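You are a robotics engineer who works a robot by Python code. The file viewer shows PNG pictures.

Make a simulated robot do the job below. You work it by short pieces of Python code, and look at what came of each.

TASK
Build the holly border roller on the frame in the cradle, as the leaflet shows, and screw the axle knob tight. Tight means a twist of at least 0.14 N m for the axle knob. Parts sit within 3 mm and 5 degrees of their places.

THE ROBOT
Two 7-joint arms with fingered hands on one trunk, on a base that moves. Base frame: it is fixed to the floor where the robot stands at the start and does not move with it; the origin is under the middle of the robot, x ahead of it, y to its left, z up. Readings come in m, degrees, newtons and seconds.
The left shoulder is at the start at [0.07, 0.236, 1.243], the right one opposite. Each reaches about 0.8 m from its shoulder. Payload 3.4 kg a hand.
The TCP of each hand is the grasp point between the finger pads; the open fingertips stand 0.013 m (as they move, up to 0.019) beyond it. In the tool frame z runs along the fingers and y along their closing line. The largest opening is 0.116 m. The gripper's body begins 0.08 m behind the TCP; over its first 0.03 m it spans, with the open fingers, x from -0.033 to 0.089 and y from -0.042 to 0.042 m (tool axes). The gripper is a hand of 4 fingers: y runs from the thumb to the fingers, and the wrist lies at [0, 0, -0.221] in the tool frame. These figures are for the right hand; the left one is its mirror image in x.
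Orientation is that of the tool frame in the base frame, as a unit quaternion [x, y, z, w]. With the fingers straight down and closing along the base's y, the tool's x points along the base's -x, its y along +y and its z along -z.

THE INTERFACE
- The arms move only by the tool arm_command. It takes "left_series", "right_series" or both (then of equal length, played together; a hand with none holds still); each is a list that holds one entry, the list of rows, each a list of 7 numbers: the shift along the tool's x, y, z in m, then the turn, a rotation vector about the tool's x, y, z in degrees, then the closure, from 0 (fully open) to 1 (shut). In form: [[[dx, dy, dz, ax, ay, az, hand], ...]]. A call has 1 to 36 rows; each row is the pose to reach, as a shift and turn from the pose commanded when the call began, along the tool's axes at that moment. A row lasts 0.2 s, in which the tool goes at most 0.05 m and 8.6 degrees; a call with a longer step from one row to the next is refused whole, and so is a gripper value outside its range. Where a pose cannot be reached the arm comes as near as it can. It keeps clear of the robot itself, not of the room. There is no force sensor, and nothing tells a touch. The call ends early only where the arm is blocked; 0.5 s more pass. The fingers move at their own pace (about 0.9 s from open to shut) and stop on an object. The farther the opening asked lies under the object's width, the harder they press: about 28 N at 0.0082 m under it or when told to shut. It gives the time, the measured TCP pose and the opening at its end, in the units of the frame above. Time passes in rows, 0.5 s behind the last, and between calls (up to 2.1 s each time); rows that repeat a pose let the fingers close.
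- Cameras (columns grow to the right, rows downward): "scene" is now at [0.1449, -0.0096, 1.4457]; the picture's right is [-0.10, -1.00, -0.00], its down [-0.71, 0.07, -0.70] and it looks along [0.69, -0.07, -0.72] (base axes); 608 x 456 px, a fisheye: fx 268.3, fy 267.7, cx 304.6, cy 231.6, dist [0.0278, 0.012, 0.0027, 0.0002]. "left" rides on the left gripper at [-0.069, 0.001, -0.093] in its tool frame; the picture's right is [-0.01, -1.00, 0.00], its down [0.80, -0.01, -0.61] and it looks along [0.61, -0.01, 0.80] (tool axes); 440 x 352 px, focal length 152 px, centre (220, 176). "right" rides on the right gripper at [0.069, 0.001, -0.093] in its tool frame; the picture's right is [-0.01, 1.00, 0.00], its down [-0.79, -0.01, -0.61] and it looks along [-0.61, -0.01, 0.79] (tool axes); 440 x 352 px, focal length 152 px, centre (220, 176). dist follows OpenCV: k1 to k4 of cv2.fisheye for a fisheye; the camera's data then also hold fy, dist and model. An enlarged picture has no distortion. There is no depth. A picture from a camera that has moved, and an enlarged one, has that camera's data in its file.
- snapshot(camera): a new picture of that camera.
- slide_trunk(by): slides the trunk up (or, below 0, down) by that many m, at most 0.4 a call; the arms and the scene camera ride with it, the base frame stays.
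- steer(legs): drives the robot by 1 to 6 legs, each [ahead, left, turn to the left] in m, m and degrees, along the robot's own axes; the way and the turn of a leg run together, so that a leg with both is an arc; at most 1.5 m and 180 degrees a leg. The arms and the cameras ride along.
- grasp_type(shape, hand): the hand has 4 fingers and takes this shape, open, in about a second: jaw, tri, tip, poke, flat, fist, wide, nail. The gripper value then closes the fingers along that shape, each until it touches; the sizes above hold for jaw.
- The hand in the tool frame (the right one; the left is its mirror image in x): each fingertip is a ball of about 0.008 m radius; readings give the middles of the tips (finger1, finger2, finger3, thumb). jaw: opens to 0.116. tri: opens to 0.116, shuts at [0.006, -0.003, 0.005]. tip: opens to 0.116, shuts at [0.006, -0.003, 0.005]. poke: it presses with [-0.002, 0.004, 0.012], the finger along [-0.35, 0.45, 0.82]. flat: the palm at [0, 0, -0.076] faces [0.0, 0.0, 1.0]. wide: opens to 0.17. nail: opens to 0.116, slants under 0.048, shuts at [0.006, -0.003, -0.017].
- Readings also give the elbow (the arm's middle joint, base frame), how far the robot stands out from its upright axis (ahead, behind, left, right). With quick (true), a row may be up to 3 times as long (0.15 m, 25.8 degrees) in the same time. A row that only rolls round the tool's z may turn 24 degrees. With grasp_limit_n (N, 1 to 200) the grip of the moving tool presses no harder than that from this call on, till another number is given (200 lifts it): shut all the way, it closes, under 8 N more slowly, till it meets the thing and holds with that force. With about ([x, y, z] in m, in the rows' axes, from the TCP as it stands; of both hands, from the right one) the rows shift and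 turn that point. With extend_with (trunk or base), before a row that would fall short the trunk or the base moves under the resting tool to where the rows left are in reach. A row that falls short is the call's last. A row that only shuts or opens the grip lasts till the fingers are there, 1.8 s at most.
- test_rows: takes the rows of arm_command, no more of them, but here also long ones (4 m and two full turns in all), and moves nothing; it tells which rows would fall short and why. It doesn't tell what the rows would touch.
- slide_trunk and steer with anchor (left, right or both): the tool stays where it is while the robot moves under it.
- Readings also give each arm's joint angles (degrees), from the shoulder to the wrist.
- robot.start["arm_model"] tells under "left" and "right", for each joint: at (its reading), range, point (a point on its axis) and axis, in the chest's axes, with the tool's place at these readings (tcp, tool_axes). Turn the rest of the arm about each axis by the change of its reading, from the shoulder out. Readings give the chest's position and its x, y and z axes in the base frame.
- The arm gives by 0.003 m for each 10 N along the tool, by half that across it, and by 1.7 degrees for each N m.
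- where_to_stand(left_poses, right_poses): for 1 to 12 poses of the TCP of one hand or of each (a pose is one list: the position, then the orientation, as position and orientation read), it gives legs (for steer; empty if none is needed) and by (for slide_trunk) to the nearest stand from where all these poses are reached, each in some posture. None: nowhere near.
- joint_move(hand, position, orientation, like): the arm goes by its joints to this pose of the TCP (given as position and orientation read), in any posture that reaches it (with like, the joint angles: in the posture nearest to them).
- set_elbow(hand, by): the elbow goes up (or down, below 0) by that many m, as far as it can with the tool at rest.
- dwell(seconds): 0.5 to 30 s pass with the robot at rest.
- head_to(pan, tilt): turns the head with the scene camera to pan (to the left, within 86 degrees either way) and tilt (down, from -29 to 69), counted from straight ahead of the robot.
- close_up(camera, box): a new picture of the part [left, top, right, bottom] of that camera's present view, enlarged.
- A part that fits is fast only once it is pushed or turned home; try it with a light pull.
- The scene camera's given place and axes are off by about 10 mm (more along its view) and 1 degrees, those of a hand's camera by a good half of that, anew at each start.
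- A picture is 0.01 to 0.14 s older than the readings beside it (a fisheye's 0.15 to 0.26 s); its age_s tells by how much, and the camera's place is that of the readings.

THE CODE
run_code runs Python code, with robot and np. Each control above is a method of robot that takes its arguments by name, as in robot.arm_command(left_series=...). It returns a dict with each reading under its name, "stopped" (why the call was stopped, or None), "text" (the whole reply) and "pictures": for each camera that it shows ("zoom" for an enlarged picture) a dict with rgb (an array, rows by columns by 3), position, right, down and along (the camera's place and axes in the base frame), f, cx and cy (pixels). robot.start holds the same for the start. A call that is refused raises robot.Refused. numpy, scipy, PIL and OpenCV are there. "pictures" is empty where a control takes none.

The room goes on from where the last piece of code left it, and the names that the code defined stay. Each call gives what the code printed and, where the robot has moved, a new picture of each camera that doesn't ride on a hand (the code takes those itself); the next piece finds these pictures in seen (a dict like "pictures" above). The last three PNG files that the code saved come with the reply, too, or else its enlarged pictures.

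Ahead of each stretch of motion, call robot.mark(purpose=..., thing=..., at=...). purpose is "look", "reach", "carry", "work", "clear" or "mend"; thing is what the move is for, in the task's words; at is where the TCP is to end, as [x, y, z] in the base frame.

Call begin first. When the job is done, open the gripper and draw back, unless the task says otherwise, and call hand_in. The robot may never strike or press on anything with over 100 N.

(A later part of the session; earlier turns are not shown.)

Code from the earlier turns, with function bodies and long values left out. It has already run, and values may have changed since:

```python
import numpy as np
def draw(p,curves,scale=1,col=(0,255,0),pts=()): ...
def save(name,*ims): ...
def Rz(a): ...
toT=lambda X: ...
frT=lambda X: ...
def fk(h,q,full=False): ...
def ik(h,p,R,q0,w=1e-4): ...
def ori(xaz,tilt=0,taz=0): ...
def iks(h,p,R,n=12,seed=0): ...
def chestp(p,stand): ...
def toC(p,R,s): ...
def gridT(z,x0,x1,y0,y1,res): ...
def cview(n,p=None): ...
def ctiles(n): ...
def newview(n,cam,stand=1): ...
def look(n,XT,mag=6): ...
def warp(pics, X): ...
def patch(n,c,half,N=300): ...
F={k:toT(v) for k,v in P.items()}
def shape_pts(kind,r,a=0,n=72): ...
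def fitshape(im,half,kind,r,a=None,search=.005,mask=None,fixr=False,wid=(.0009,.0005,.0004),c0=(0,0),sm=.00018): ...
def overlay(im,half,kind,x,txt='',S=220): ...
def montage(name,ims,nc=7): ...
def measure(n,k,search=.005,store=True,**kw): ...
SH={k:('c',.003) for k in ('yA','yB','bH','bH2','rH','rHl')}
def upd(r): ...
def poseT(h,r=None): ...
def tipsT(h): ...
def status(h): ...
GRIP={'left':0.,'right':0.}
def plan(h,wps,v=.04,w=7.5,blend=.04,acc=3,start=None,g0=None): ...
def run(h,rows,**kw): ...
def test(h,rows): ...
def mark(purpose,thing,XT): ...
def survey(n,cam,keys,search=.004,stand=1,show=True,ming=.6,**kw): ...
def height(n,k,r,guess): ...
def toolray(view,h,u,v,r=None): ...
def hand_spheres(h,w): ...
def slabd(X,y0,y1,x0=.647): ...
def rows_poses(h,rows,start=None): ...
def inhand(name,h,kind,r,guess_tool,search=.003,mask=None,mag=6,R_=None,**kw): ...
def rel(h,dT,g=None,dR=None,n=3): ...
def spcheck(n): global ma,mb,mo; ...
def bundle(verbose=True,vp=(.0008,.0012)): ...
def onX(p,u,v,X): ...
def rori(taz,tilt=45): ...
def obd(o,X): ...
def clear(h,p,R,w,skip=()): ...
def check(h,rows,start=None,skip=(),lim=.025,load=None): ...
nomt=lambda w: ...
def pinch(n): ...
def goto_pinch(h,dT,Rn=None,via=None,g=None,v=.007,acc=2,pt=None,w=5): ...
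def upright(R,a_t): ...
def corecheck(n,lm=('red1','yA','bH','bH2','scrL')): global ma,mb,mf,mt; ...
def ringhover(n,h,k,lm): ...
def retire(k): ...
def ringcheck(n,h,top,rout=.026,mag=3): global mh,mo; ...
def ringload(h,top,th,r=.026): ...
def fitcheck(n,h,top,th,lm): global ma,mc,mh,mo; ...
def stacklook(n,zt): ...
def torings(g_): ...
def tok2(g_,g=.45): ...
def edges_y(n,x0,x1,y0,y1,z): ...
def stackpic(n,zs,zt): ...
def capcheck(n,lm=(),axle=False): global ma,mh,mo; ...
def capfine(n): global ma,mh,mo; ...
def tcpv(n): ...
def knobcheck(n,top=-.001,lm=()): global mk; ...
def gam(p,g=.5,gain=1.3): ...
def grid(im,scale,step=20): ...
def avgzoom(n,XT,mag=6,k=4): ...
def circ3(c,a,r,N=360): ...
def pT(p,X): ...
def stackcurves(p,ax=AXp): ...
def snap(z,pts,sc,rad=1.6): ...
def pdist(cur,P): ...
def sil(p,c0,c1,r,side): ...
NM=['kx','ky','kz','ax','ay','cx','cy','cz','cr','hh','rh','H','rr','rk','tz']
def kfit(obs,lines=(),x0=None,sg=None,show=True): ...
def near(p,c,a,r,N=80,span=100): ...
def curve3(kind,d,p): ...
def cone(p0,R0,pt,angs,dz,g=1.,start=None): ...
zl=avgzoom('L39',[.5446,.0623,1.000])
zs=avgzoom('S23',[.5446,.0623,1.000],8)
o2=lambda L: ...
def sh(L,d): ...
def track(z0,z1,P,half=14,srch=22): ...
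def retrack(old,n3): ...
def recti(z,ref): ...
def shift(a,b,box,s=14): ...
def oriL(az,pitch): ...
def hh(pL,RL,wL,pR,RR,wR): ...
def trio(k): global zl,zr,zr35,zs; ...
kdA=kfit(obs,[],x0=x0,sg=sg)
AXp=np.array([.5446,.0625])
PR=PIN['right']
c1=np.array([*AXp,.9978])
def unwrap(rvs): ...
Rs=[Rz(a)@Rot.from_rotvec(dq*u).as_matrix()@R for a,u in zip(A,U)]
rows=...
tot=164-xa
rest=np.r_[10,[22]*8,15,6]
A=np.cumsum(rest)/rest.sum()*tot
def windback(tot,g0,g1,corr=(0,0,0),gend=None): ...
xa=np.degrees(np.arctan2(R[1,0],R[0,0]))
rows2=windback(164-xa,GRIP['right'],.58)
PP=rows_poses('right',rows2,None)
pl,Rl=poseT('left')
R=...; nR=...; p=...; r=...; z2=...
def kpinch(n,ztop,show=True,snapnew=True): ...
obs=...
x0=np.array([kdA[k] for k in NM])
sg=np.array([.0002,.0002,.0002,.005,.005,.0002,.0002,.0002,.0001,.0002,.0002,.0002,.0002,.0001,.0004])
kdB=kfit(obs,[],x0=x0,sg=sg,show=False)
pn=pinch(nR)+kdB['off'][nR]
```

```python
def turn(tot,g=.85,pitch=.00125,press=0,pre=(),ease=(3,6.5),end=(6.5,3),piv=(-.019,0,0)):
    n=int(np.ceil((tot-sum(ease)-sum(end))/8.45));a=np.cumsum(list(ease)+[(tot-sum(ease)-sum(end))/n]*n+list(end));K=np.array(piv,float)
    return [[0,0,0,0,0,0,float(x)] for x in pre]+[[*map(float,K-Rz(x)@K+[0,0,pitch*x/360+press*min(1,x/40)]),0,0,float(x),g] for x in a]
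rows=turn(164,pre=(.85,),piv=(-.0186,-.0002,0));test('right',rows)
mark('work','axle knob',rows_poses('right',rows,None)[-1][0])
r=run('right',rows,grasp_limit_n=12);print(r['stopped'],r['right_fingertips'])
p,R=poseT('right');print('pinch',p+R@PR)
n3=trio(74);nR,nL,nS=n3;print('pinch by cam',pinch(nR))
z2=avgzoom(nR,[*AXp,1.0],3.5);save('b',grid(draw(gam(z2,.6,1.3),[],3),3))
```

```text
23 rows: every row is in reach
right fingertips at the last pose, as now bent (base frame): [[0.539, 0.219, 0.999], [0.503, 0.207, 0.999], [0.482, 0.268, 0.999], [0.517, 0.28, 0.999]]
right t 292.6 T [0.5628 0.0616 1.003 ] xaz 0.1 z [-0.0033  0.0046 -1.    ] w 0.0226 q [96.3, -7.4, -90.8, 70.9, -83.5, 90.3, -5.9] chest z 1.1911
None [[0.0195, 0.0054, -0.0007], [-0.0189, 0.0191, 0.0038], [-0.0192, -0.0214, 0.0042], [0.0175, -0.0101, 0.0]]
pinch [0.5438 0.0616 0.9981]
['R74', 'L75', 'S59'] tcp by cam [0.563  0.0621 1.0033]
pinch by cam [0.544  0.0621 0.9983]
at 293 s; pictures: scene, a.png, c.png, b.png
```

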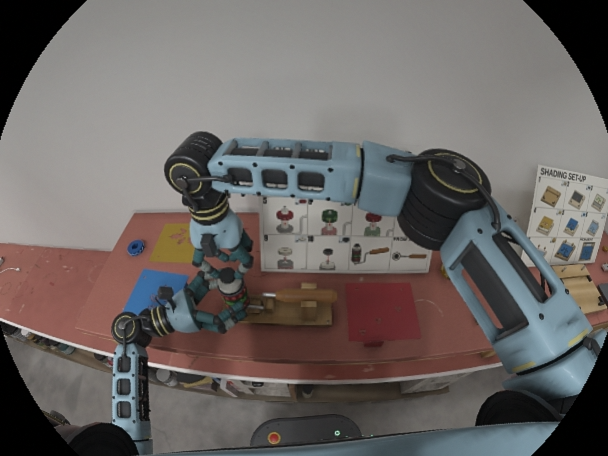

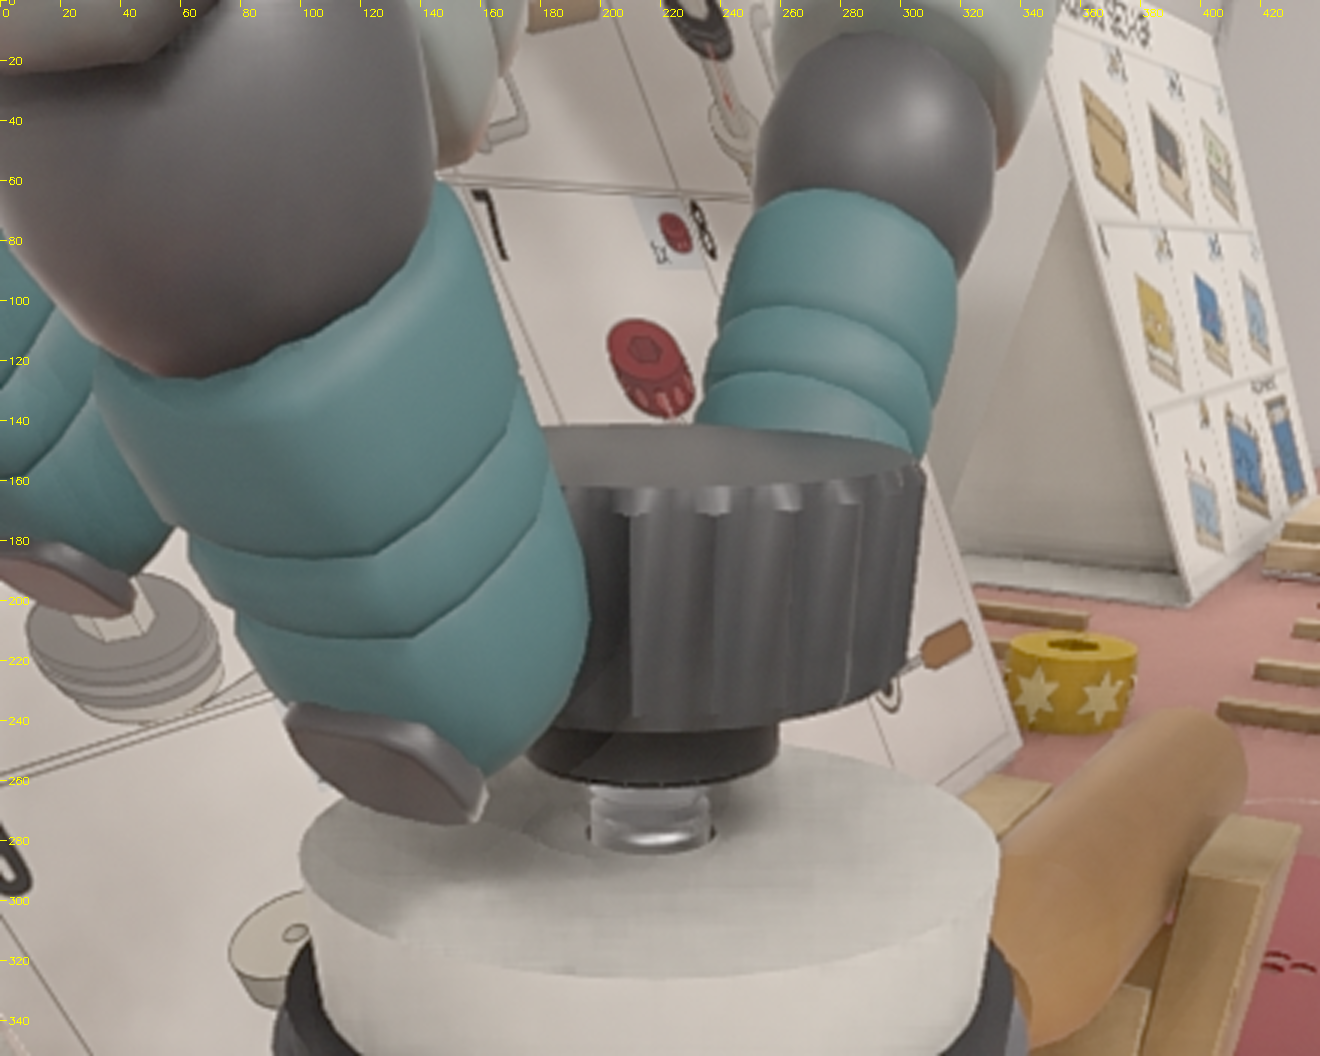

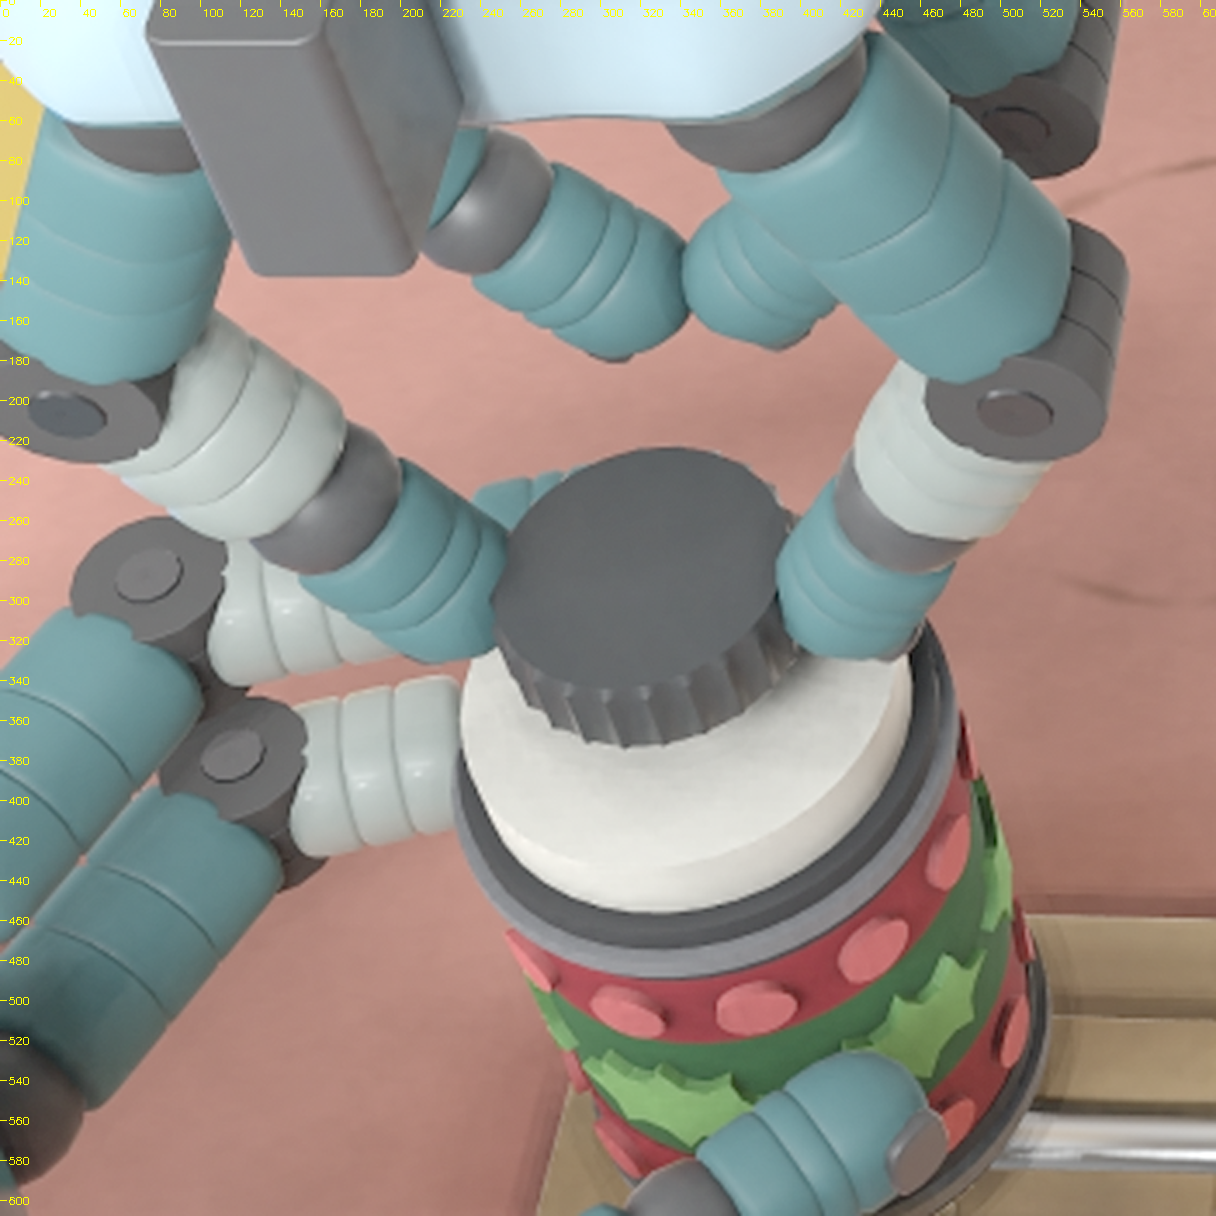

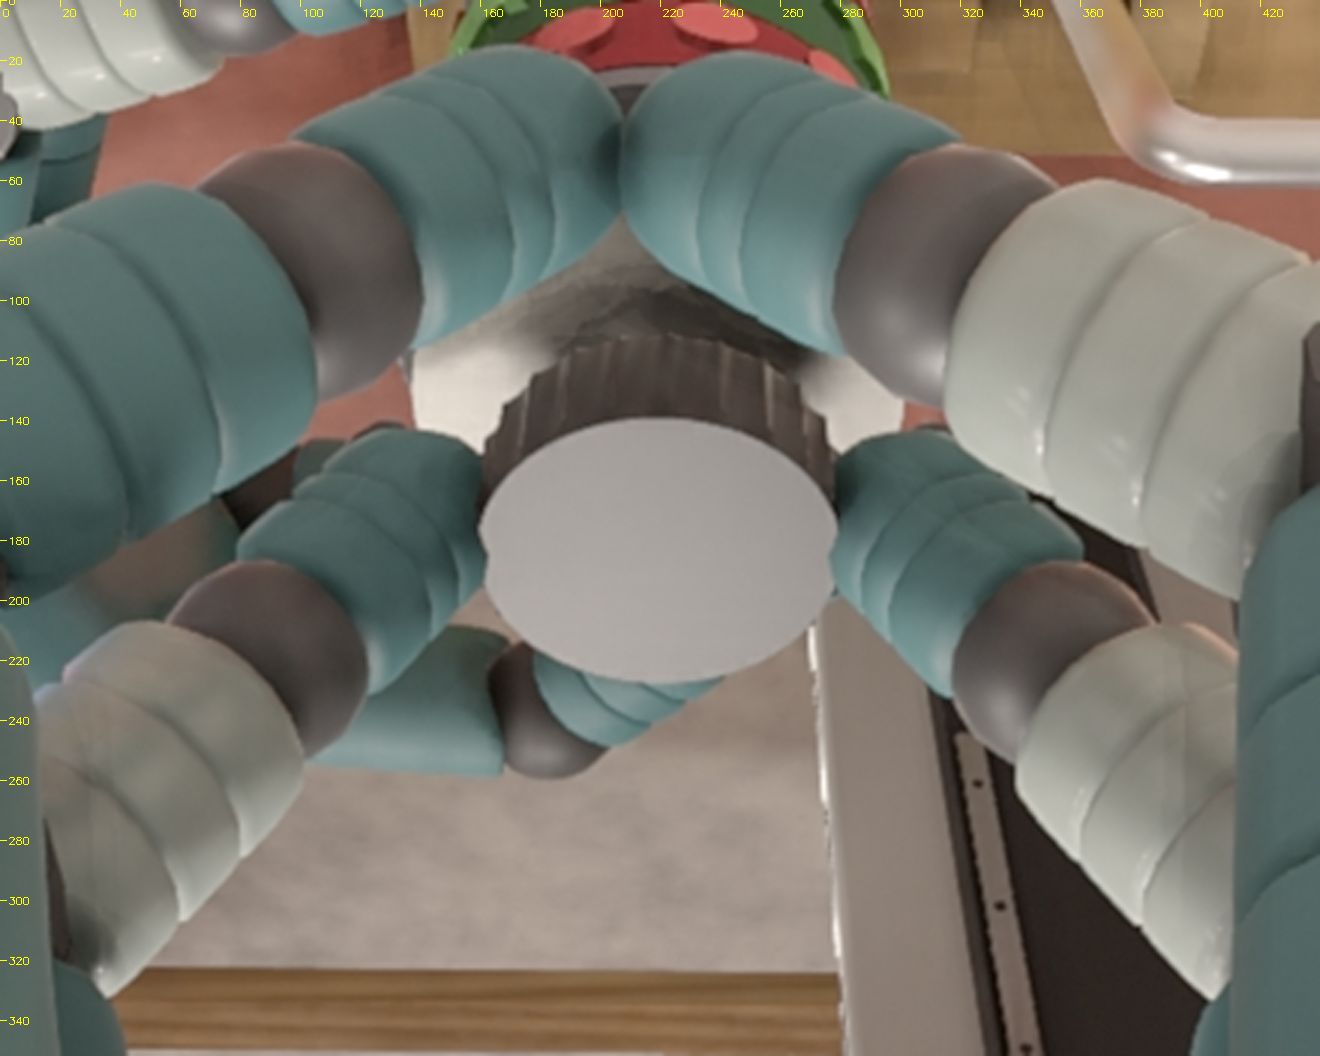

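```python
rows=turn(164,piv=(-.0188,-.0005,0));test('right',rows)
mark('work','axle knob',rows_poses('right',rows,None)[-1][0])
r=run('right',rows);print(r['stopped'],r['right_fingertips'],r["right joints allow a turn about the tool's z of"])
p,R=poseT('right');print('pinch',p+R@PR)
n3=trio(76);nR,nL,nS=n3;print('pinch by cam',pinch(nR))
z2=avgzoom(nR,[*AXp,1.0],3.5);save('b',grid(draw(gam(z2,.6,1.3),[],2),2),draw(gam(zs),[],1.1))
```

```text
22 rows: every row is in reach
right fingertips at the last pose, as now bent (base frame): [[0.458, 0.221, 1.004], [0.481, 0.255, 0.999], [0.504, 0.221, 0.998], [0.468, 0.209, 1.003]]
right t 297.3 T [0.5252 0.0582 1.0024] xaz -164.0 z [-0.0001 -0.002  -1.    ] w 0.0226 q [100.1, -5.9, -94.5, 80.4, -79.3, 86.4, 165.3] chest z 1.1938
None [[0.0195, 0.0054, -0.0007], [-0.0189, 0.0191, 0.0038], [-0.0192, -0.0214, 0.0042], [0.0175, -0.0101, 0.0]] [10.0, -330.0]
pinch [0.5435 0.0634 0.9974]
['R76', 'L77', 'S61'] tcp by cam [0.5271 0.0571 1.0024]
pinch by cam [0.5453 0.0624 0.9974]
at 297 s; pictures: scene, a.png, c.png, b.png
```

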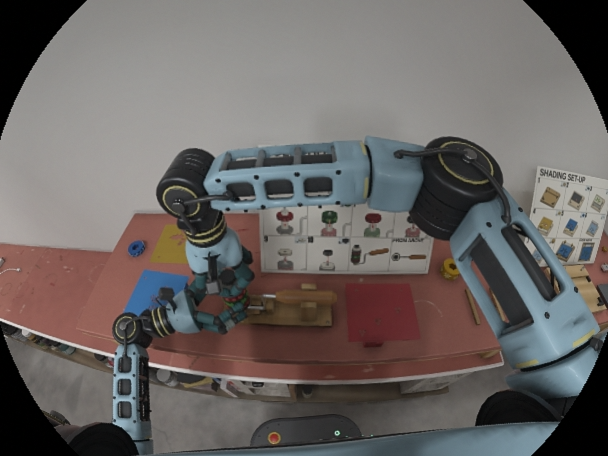

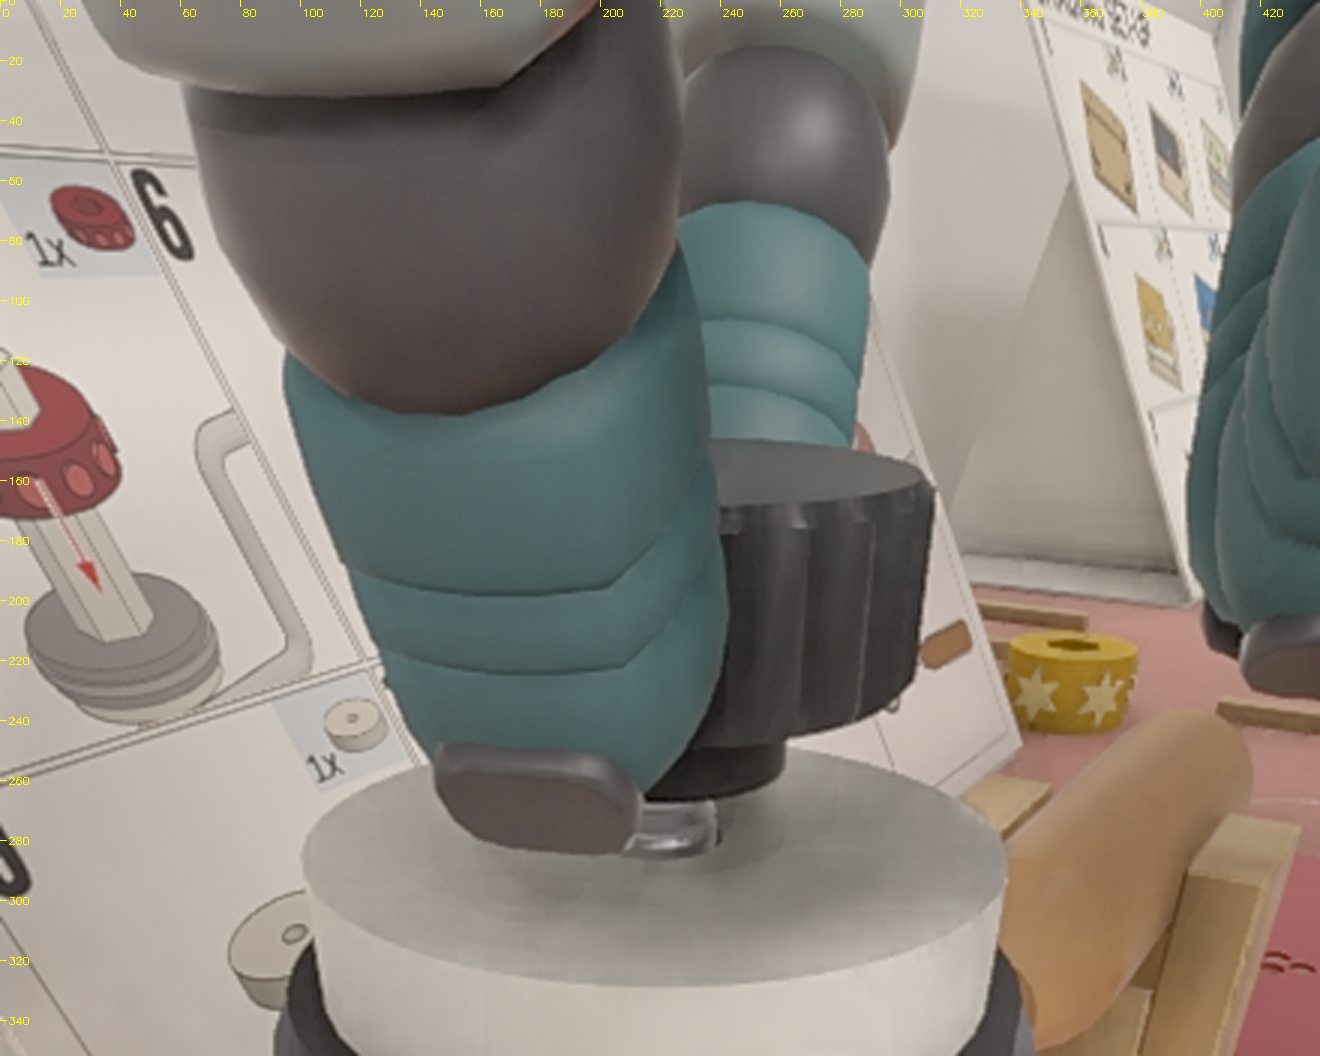

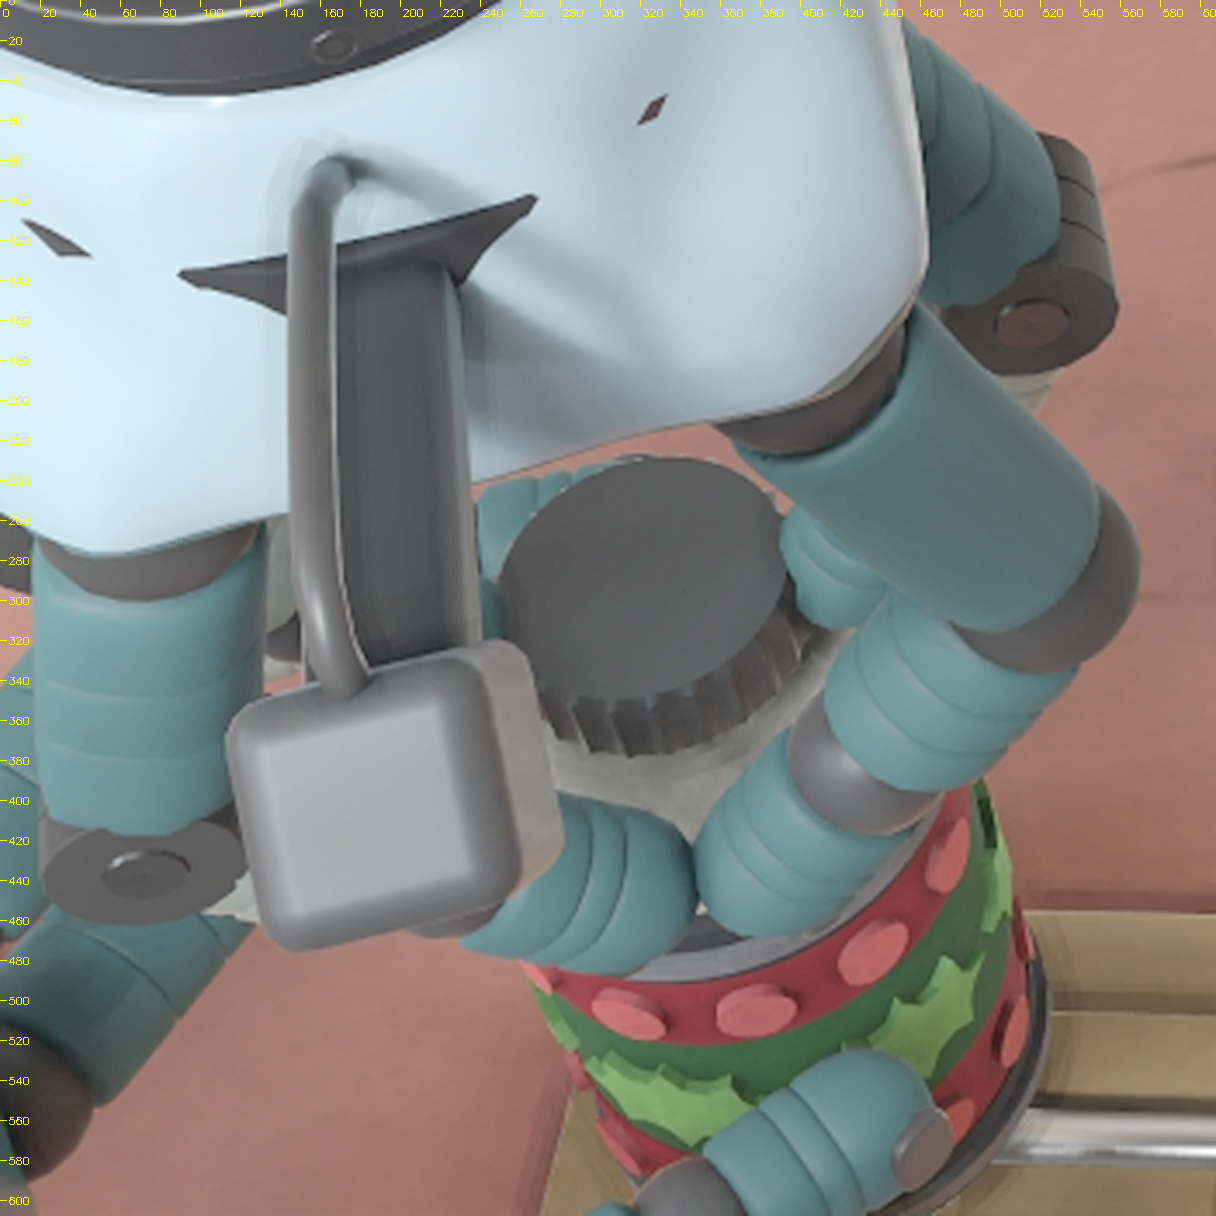

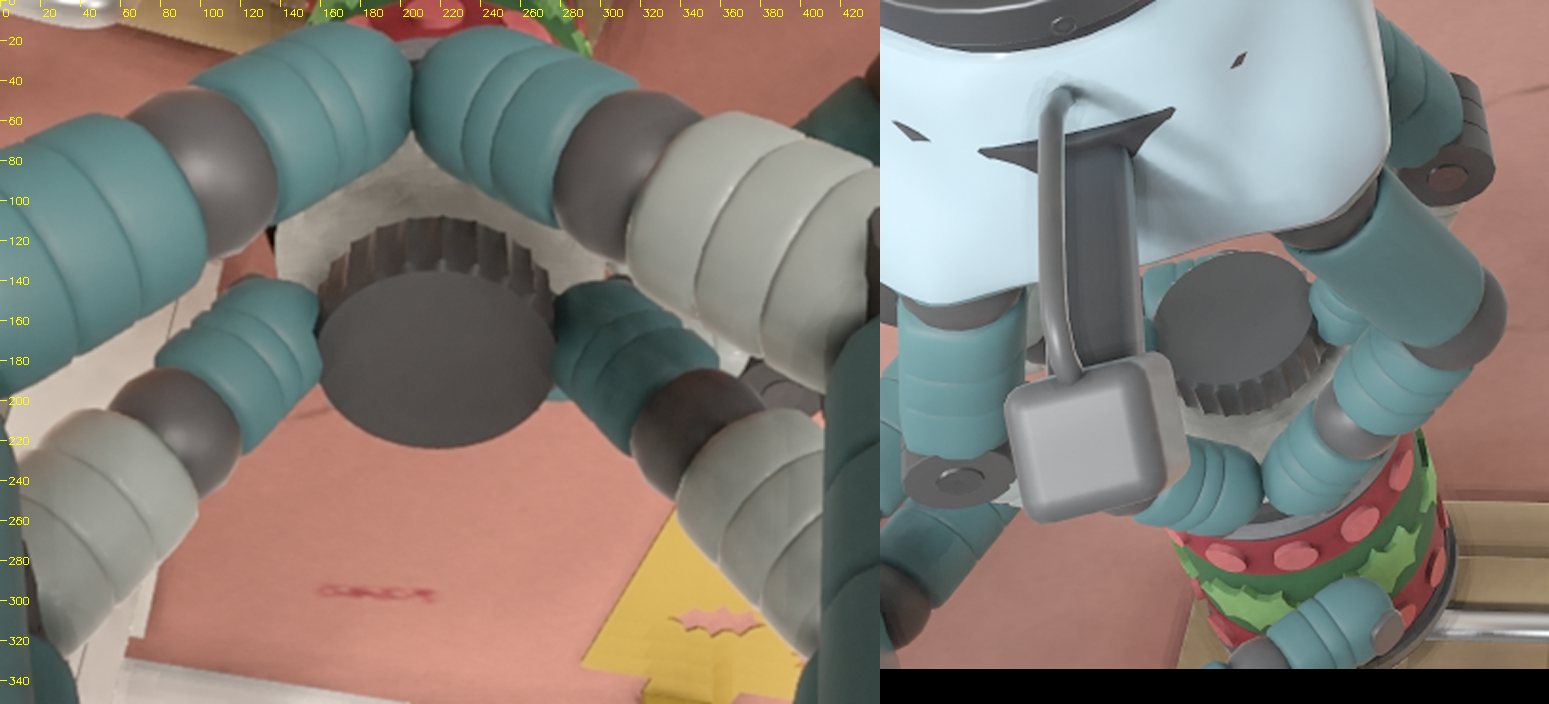

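```python
def backoff(tot=328,corr=(0,0,0)):
    rows=[[0,0,0,0,0,0,.58]]+windback(tot,.58,.58,corr);p,R=poseT('right')
    mark('reach','axle knob',rows_poses('right',rows,None)[-1][0])
    r=run('right',rows);print(r['stopped'],r['right_fingertips'],r["right joints allow a turn about the tool's z of"]);return r
ZK=1.002
backoff()
a,b=kpinch('R78',ZK)
newview('S63','scene');z=look('S63',[.544,.0,.92],3.5);save('c',draw(gam(z,.7,1.25),[],1.4))
```

```text
right t 302.7 T [0.5238 0.0701 1.0019] xaz 164.0 z [ 0.0013 -0.0025 -1.    ] w 0.0485 q [93.4, -8.1, -88.0, 77.7, -87.2, 92.3, -162.2] chest z 1.1938
None [[0.0185, 0.032, 0.0044], [-0.0197, 0.0337, 0.0043], [-0.0187, -0.0325, 0.0049], [0.0183, -0.0328, 0.0053]] [330.0, -10.0]
knob on plane [0.5437 0.0626 1.002 ] r 14.89 good 0.90 by size [0.5444 0.0624 1.0013] pinch [0.5418 0.0629 0.9961] | rel tool (plane) [-1.9  0.2 -5.9] (size) [-2.6  0.2 -5.1]
at 303 s; pictures: scene, a.png, c.png
```

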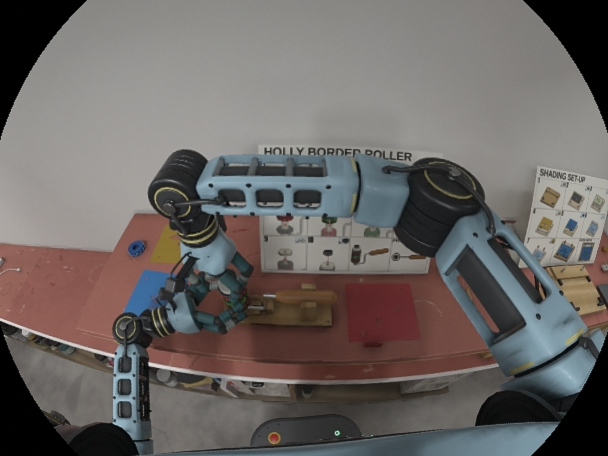

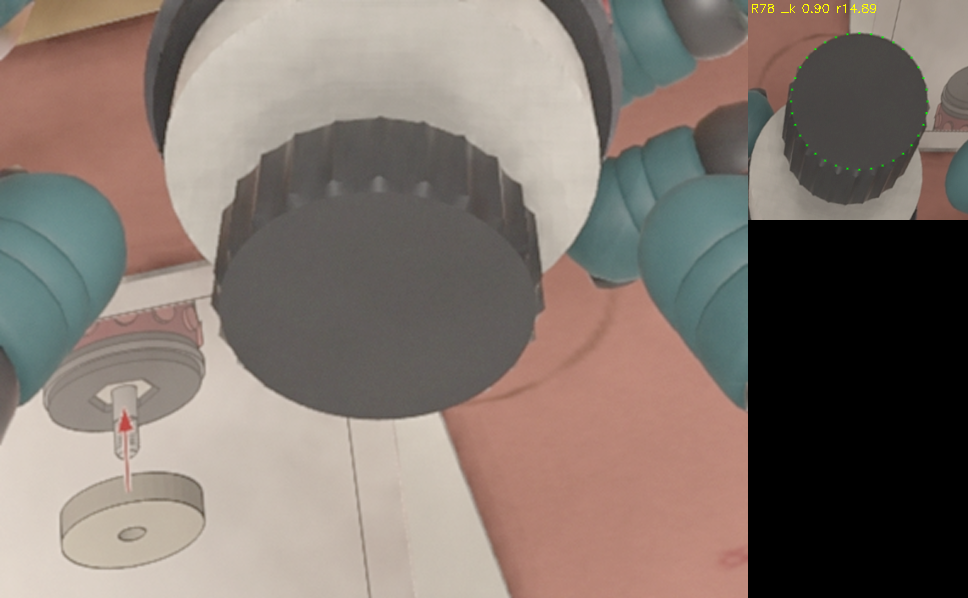

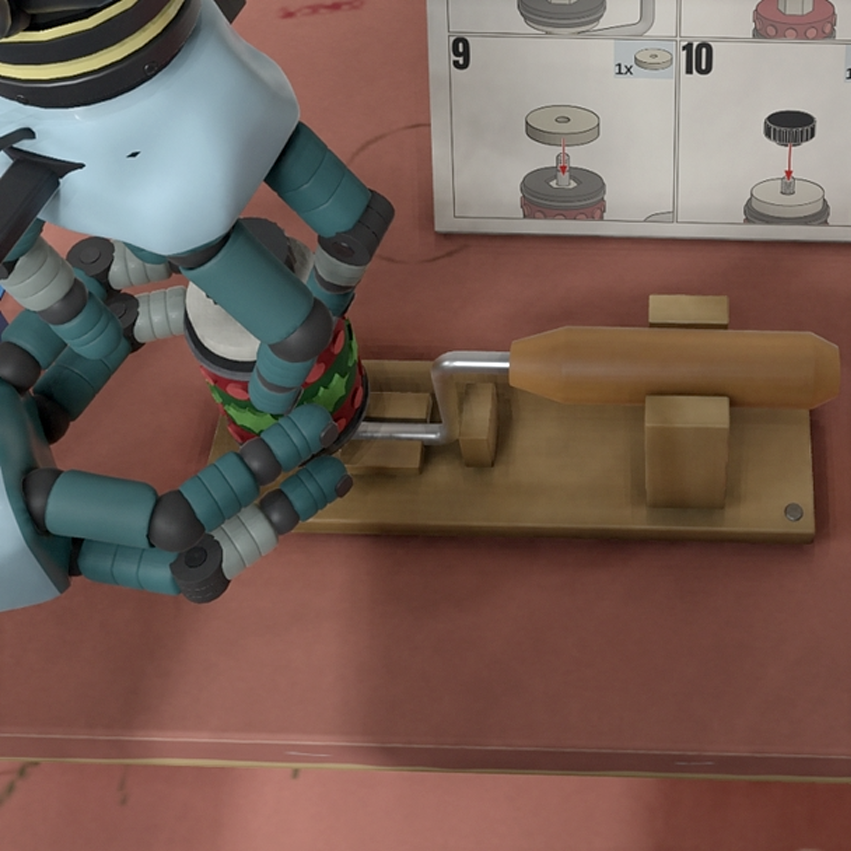

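```python
def stroke(off,tot=328,lim=12,g=.85,dz=0,stop_after_first=False):
    off=np.array([off[0],off[1],dz],float)
    n1=min(tot,200);rows=turn(n1,g=g,piv=(-.019,0,0),end=(6.5,4) if tot>n1 else (6.5,3))
    rows=[[*map(float,off*.7),0,0,0,.63],[*map(float,off),0,0,0,.68],[*map(float,off),0,0,0,g]]+[[*map(float,np.array(r_[:3])+off),*r_[3:]] for r_ in rows]
    mark('work','axle knob',rows_poses('right',rows,None)[-1][0])
    r=run('right',rows,grasp_limit_n=lim);print(r['stopped'],r['right_fingertips'])
    if r['stopped'] or tot<=n1 or stop_after_first: return r
    rows=turn(tot-n1,g=g,ease=(4,7));mark('work','axle knob',rows_poses('right',rows,None)[-1][0])
    r=run('right',rows);print(r['stopped'],r['right_fingertips'],r["right joints allow a turn about the tool's z of"]);return r
def endlook(k):
    global zl
    newview('L%d'%k,'left');zl=avgzoom('L%d'%k,[*AXp,.992],3.6);newview('R%d'%k,'right');z2=avgzoom('R%d'%k,[*AXp,.998],3.5)
    print('pinch by cam',pinch('R%d'%k),'by reading',poseT('right')[0]+poseT('right')[1]@PR)
    save('a',grid(draw(gam(zl),[],3),3));save('b',draw(gam(z2,.6,1.3),[],2))
stroke((-.0020,.0002))
endlook(80)
```

```text
right t 310.3 T [0.5606 0.0515 1.002 ] xaz -36.1 z [-0.0018  0.0009 -1.    ] w 0.0184 q [96.4, -5.0, -91.6, 74.4, -83.3, 89.5, 31.4] chest z 1.1938
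None [[0.0193, 0.0164, 0.0049], [-0.0192, 0.0196, 0.005], [-0.0181, -0.0198, 0.0051], [0.0176, -0.0171, 0.0036]]
right t 314.1 T [0.5252 0.0588 1.0023] xaz -164.0 z [-0.0021 -0.0039 -1.    ] w 0.0184 q [100.0, -5.9, -94.3, 80.0, -79.2, 86.7, 165.1] chest z 1.1929
None [[0.0193, 0.0164, 0.0049], [-0.0192, 0.0196, 0.005], [-0.0181, -0.0198, 0.0051], [0.0176, -0.0171, 0.0036]] [10.0, -330.0]
pinch by cam [0.5461 0.063  0.9968] by reading [0.5435 0.064  0.9972]
at 314 s; pictures: scene, a.png, b.png
```

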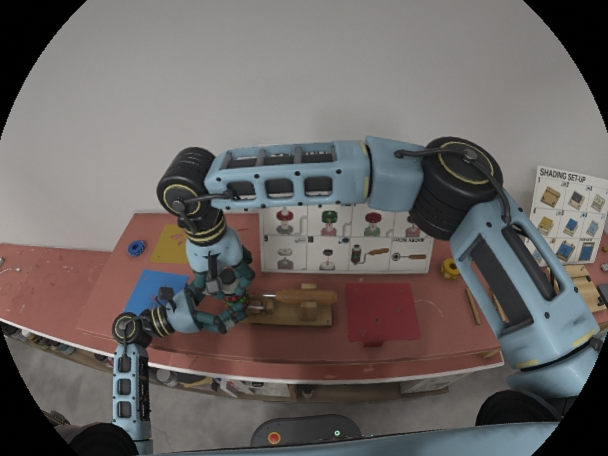

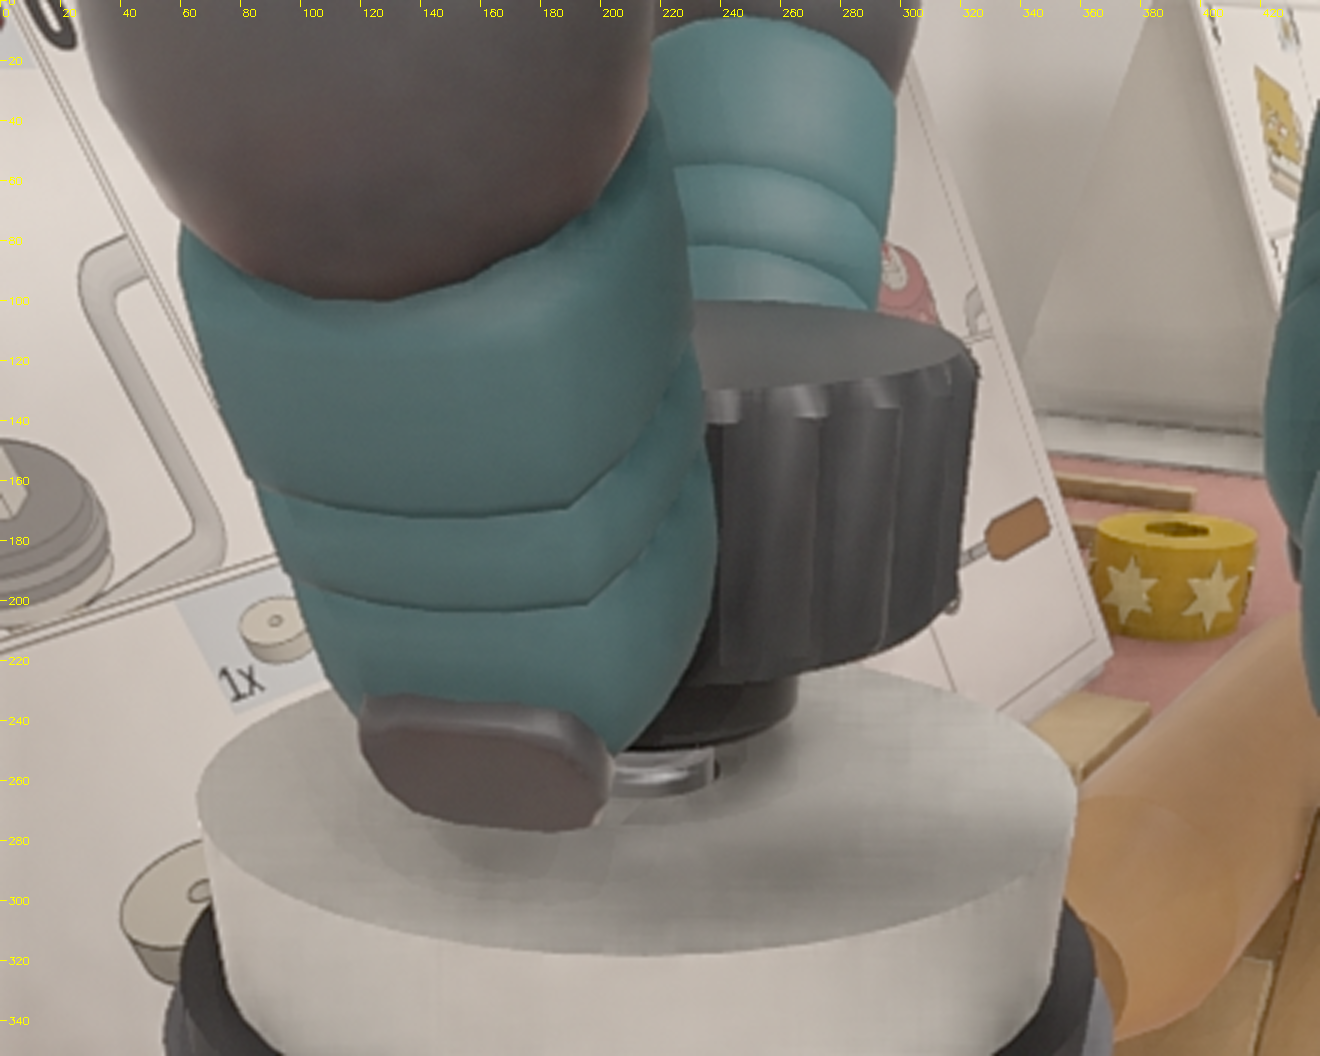

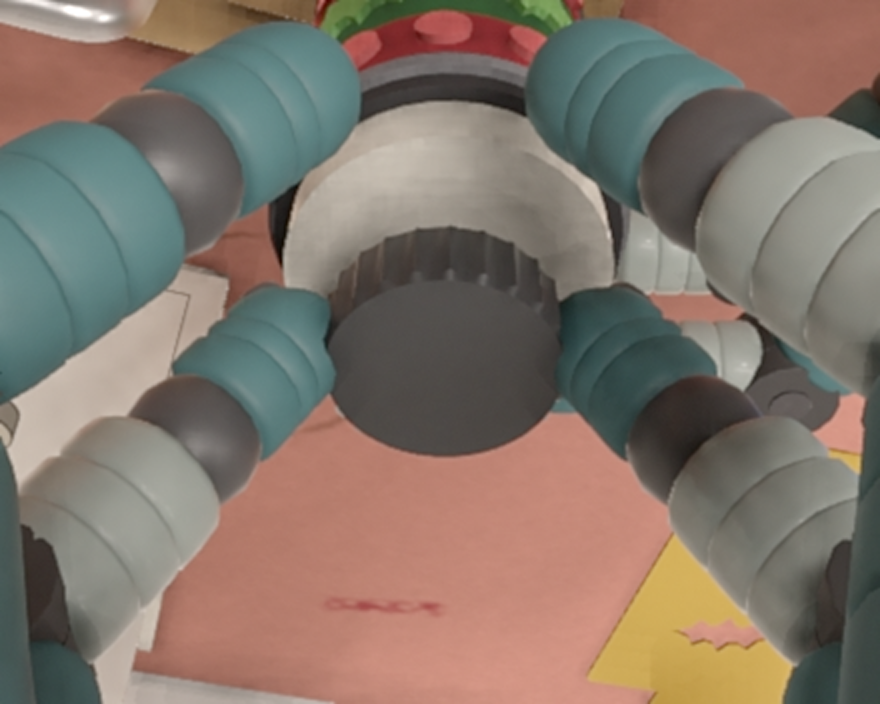

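```python
backoff(corr=(.0015,-.0004,-.0012))
ZK=1.0009
a,b=kpinch('R81',ZK,show=False);R=poseT('right')[1];o=R.T@(a+b)/2;print('offset',o)
if np.hypot(*o[:2])<.003 and -.0075<o[2]<-.003:
    stroke(o[:2]*(np.hypot(*o[:2])>.0006))
    endlook(82)
else: kpinch('R81b',ZK)
```

```text
right t 319.6 T [0.5274 0.0655 1.0017] xaz 163.9 z [-0.0026  0.005  -1.    ] w 0.0493 q [93.3, -7.3, -87.8, 77.9, -87.2, 92.0, -162.7] chest z 1.1929
None [[0.0193, 0.0318, 0.0051], [-0.0186, 0.0318, 0.0049], [-0.0186, -0.0322, 0.0052], [0.0177, -0.0335, 0.0037]] [340.0, 0.0]
knob on plane [0.5448 0.0629 1.0009] r 14.89 good 0.89 by size [0.5455 0.0627 1.0002] pinch [0.5464 0.0607 0.9956] | rel tool (plane) [ 2.1  1.7 -5.3] (size) [ 1.4  1.7 -4.5]
offset [ 0.0018  0.0017 -0.0049]
right t 331.1 T [0.5601 0.0533 1.0009] xaz -36.0 z [-0.0035  0.0019 -1.    ] w 0.0253 q [95.3, -5.5, -90.8, 73.7, -84.5, 90.1, 31.1] chest z 1.194
None [[0.0188, 0.0063, -0.001], [-0.0184, 0.0202, 0.0026], [-0.0188, -0.0208, 0.0027], [0.0182, -0.0128, 0.0007]]
right t 335.1 T [0.527 0.058 0.999] xaz -164.0 z [ 0.0019 -0.0021 -1.    ] w 0.0253 q [99.3, -6.0, -94.3, 79.7, -80.2, 86.6, 164.9] chest z 1.194
None [[0.0188, 0.0063, -0.001], [-0.0184, 0.0202, 0.0026], [-0.0186, -0.0214, 0.0039], [0.0182, -0.0128, 0.0007]] [10.0, -330.0]
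pinch by cam [0.5469 0.0638 0.9942] by reading [0.5452 0.0632 0.994 ]
at 338 s; pictures: scene, a.png, b.png
```

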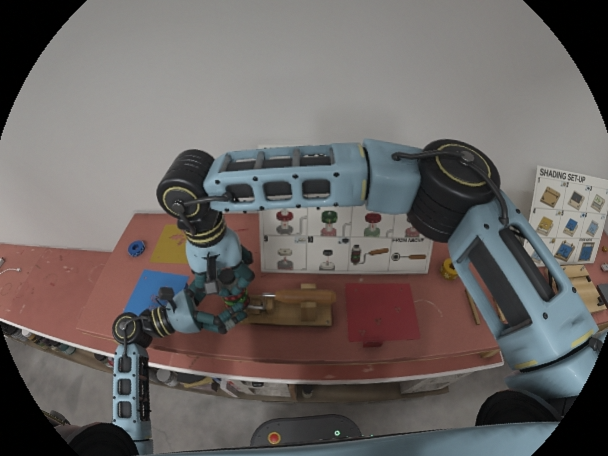

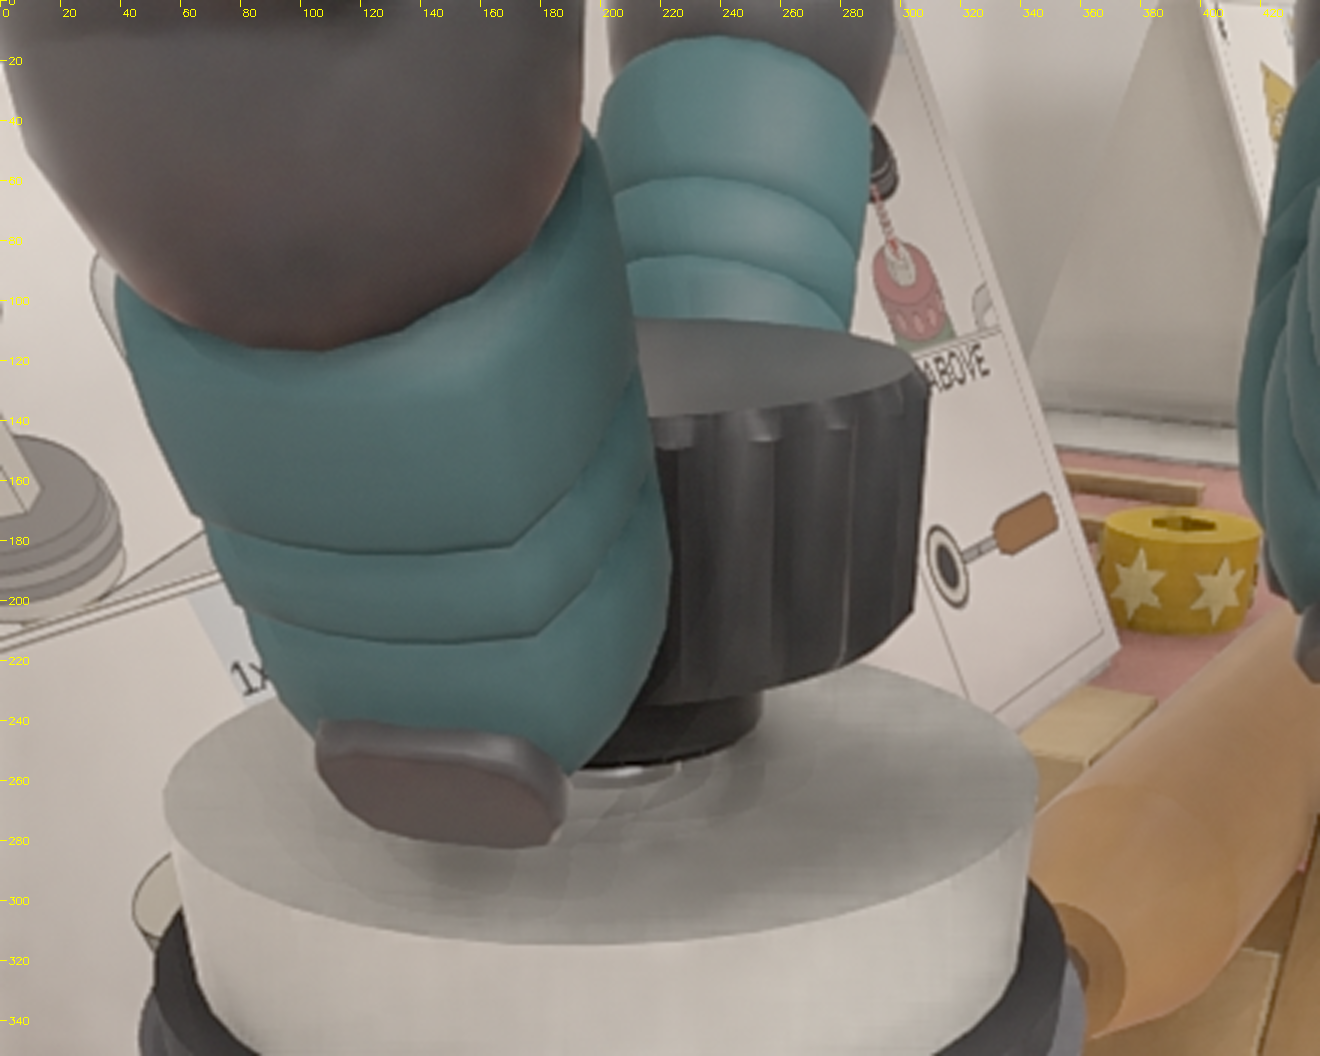

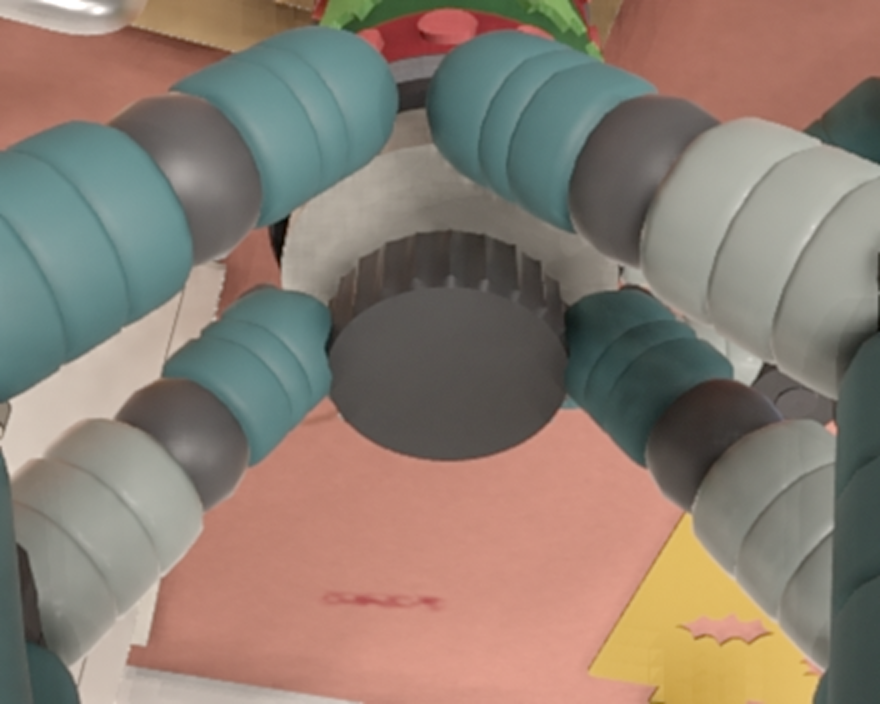

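```python
backoff(corr=(-.0005,0,0))
ZK=.9998
a,b=kpinch('R83',ZK,show=False);R=poseT('right')[1];o=R.T@(a+b)/2;print('offset',o)
if np.hypot(*o[:2])<.0035 and -.0075<o[2]<-.003:
    stroke(.7*o[:2]*(np.hypot(*o[:2])>.0006))
    endlook(84)
else: kpinch('R83b',ZK)
```

```text
right t 343.1 T [0.5271 0.0698 0.9984] xaz 163.9 z [-0.0012 -0.0038 -1.    ] w 0.0489 q [93.1, -8.2, -88.3, 76.7, -87.3, 92.0, -163.1] chest z 1.194
None [[0.0193, 0.0328, 0.0048], [-0.0191, 0.0325, 0.0039], [-0.0188, -0.0328, 0.0053], [0.0176, -0.0322, 0.0038]] [340.0, 0.0]
knob on plane [0.5455 0.0631 0.9998] r 15.00 good 0.84 by size [0.5455 0.0631 0.9998] pinch [0.546  0.0633 0.9933] | rel tool (plane) [ 0.4 -0.4 -6.5] (size) [ 0.4 -0.4 -6.5]
offset [ 0.0004 -0.0004 -0.0065]
right t 354.5 T [0.5596 0.0531 0.9976] xaz -36.2 z [-0.0001 -0.0045 -1.    ] w 0.0266 q [96.3, -5.5, -91.7, 74.3, -83.5, 89.5, 31.6] chest z 1.1915
None [[0.0186, 0.0065, -0.0012], [-0.0197, 0.0215, 0.0038], [-0.0187, -0.0208, 0.0036], [0.0185, -0.0138, 0.0017]]
right t 358.4 T [0.5273 0.06   0.9977] xaz -164.0 z [-0.0001 -0.002  -1.    ] w 0.025 q [98.6, -6.0, -93.7, 79.9, -80.9, 87.0, 165.3] chest z 1.1937
None [[0.0194, 0.006, -0.0011], [-0.0186, 0.0172, 0.001], [-0.0186, -0.0152, 0.0027], [0.0185, -0.0138, 0.0017]] [10.0, -330.0]
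pinch by cam [0.5464 0.0652 0.993 ] by reading [0.5456 0.0652 0.9927]
at 361 s; pictures: scene, a.png, b.png
```

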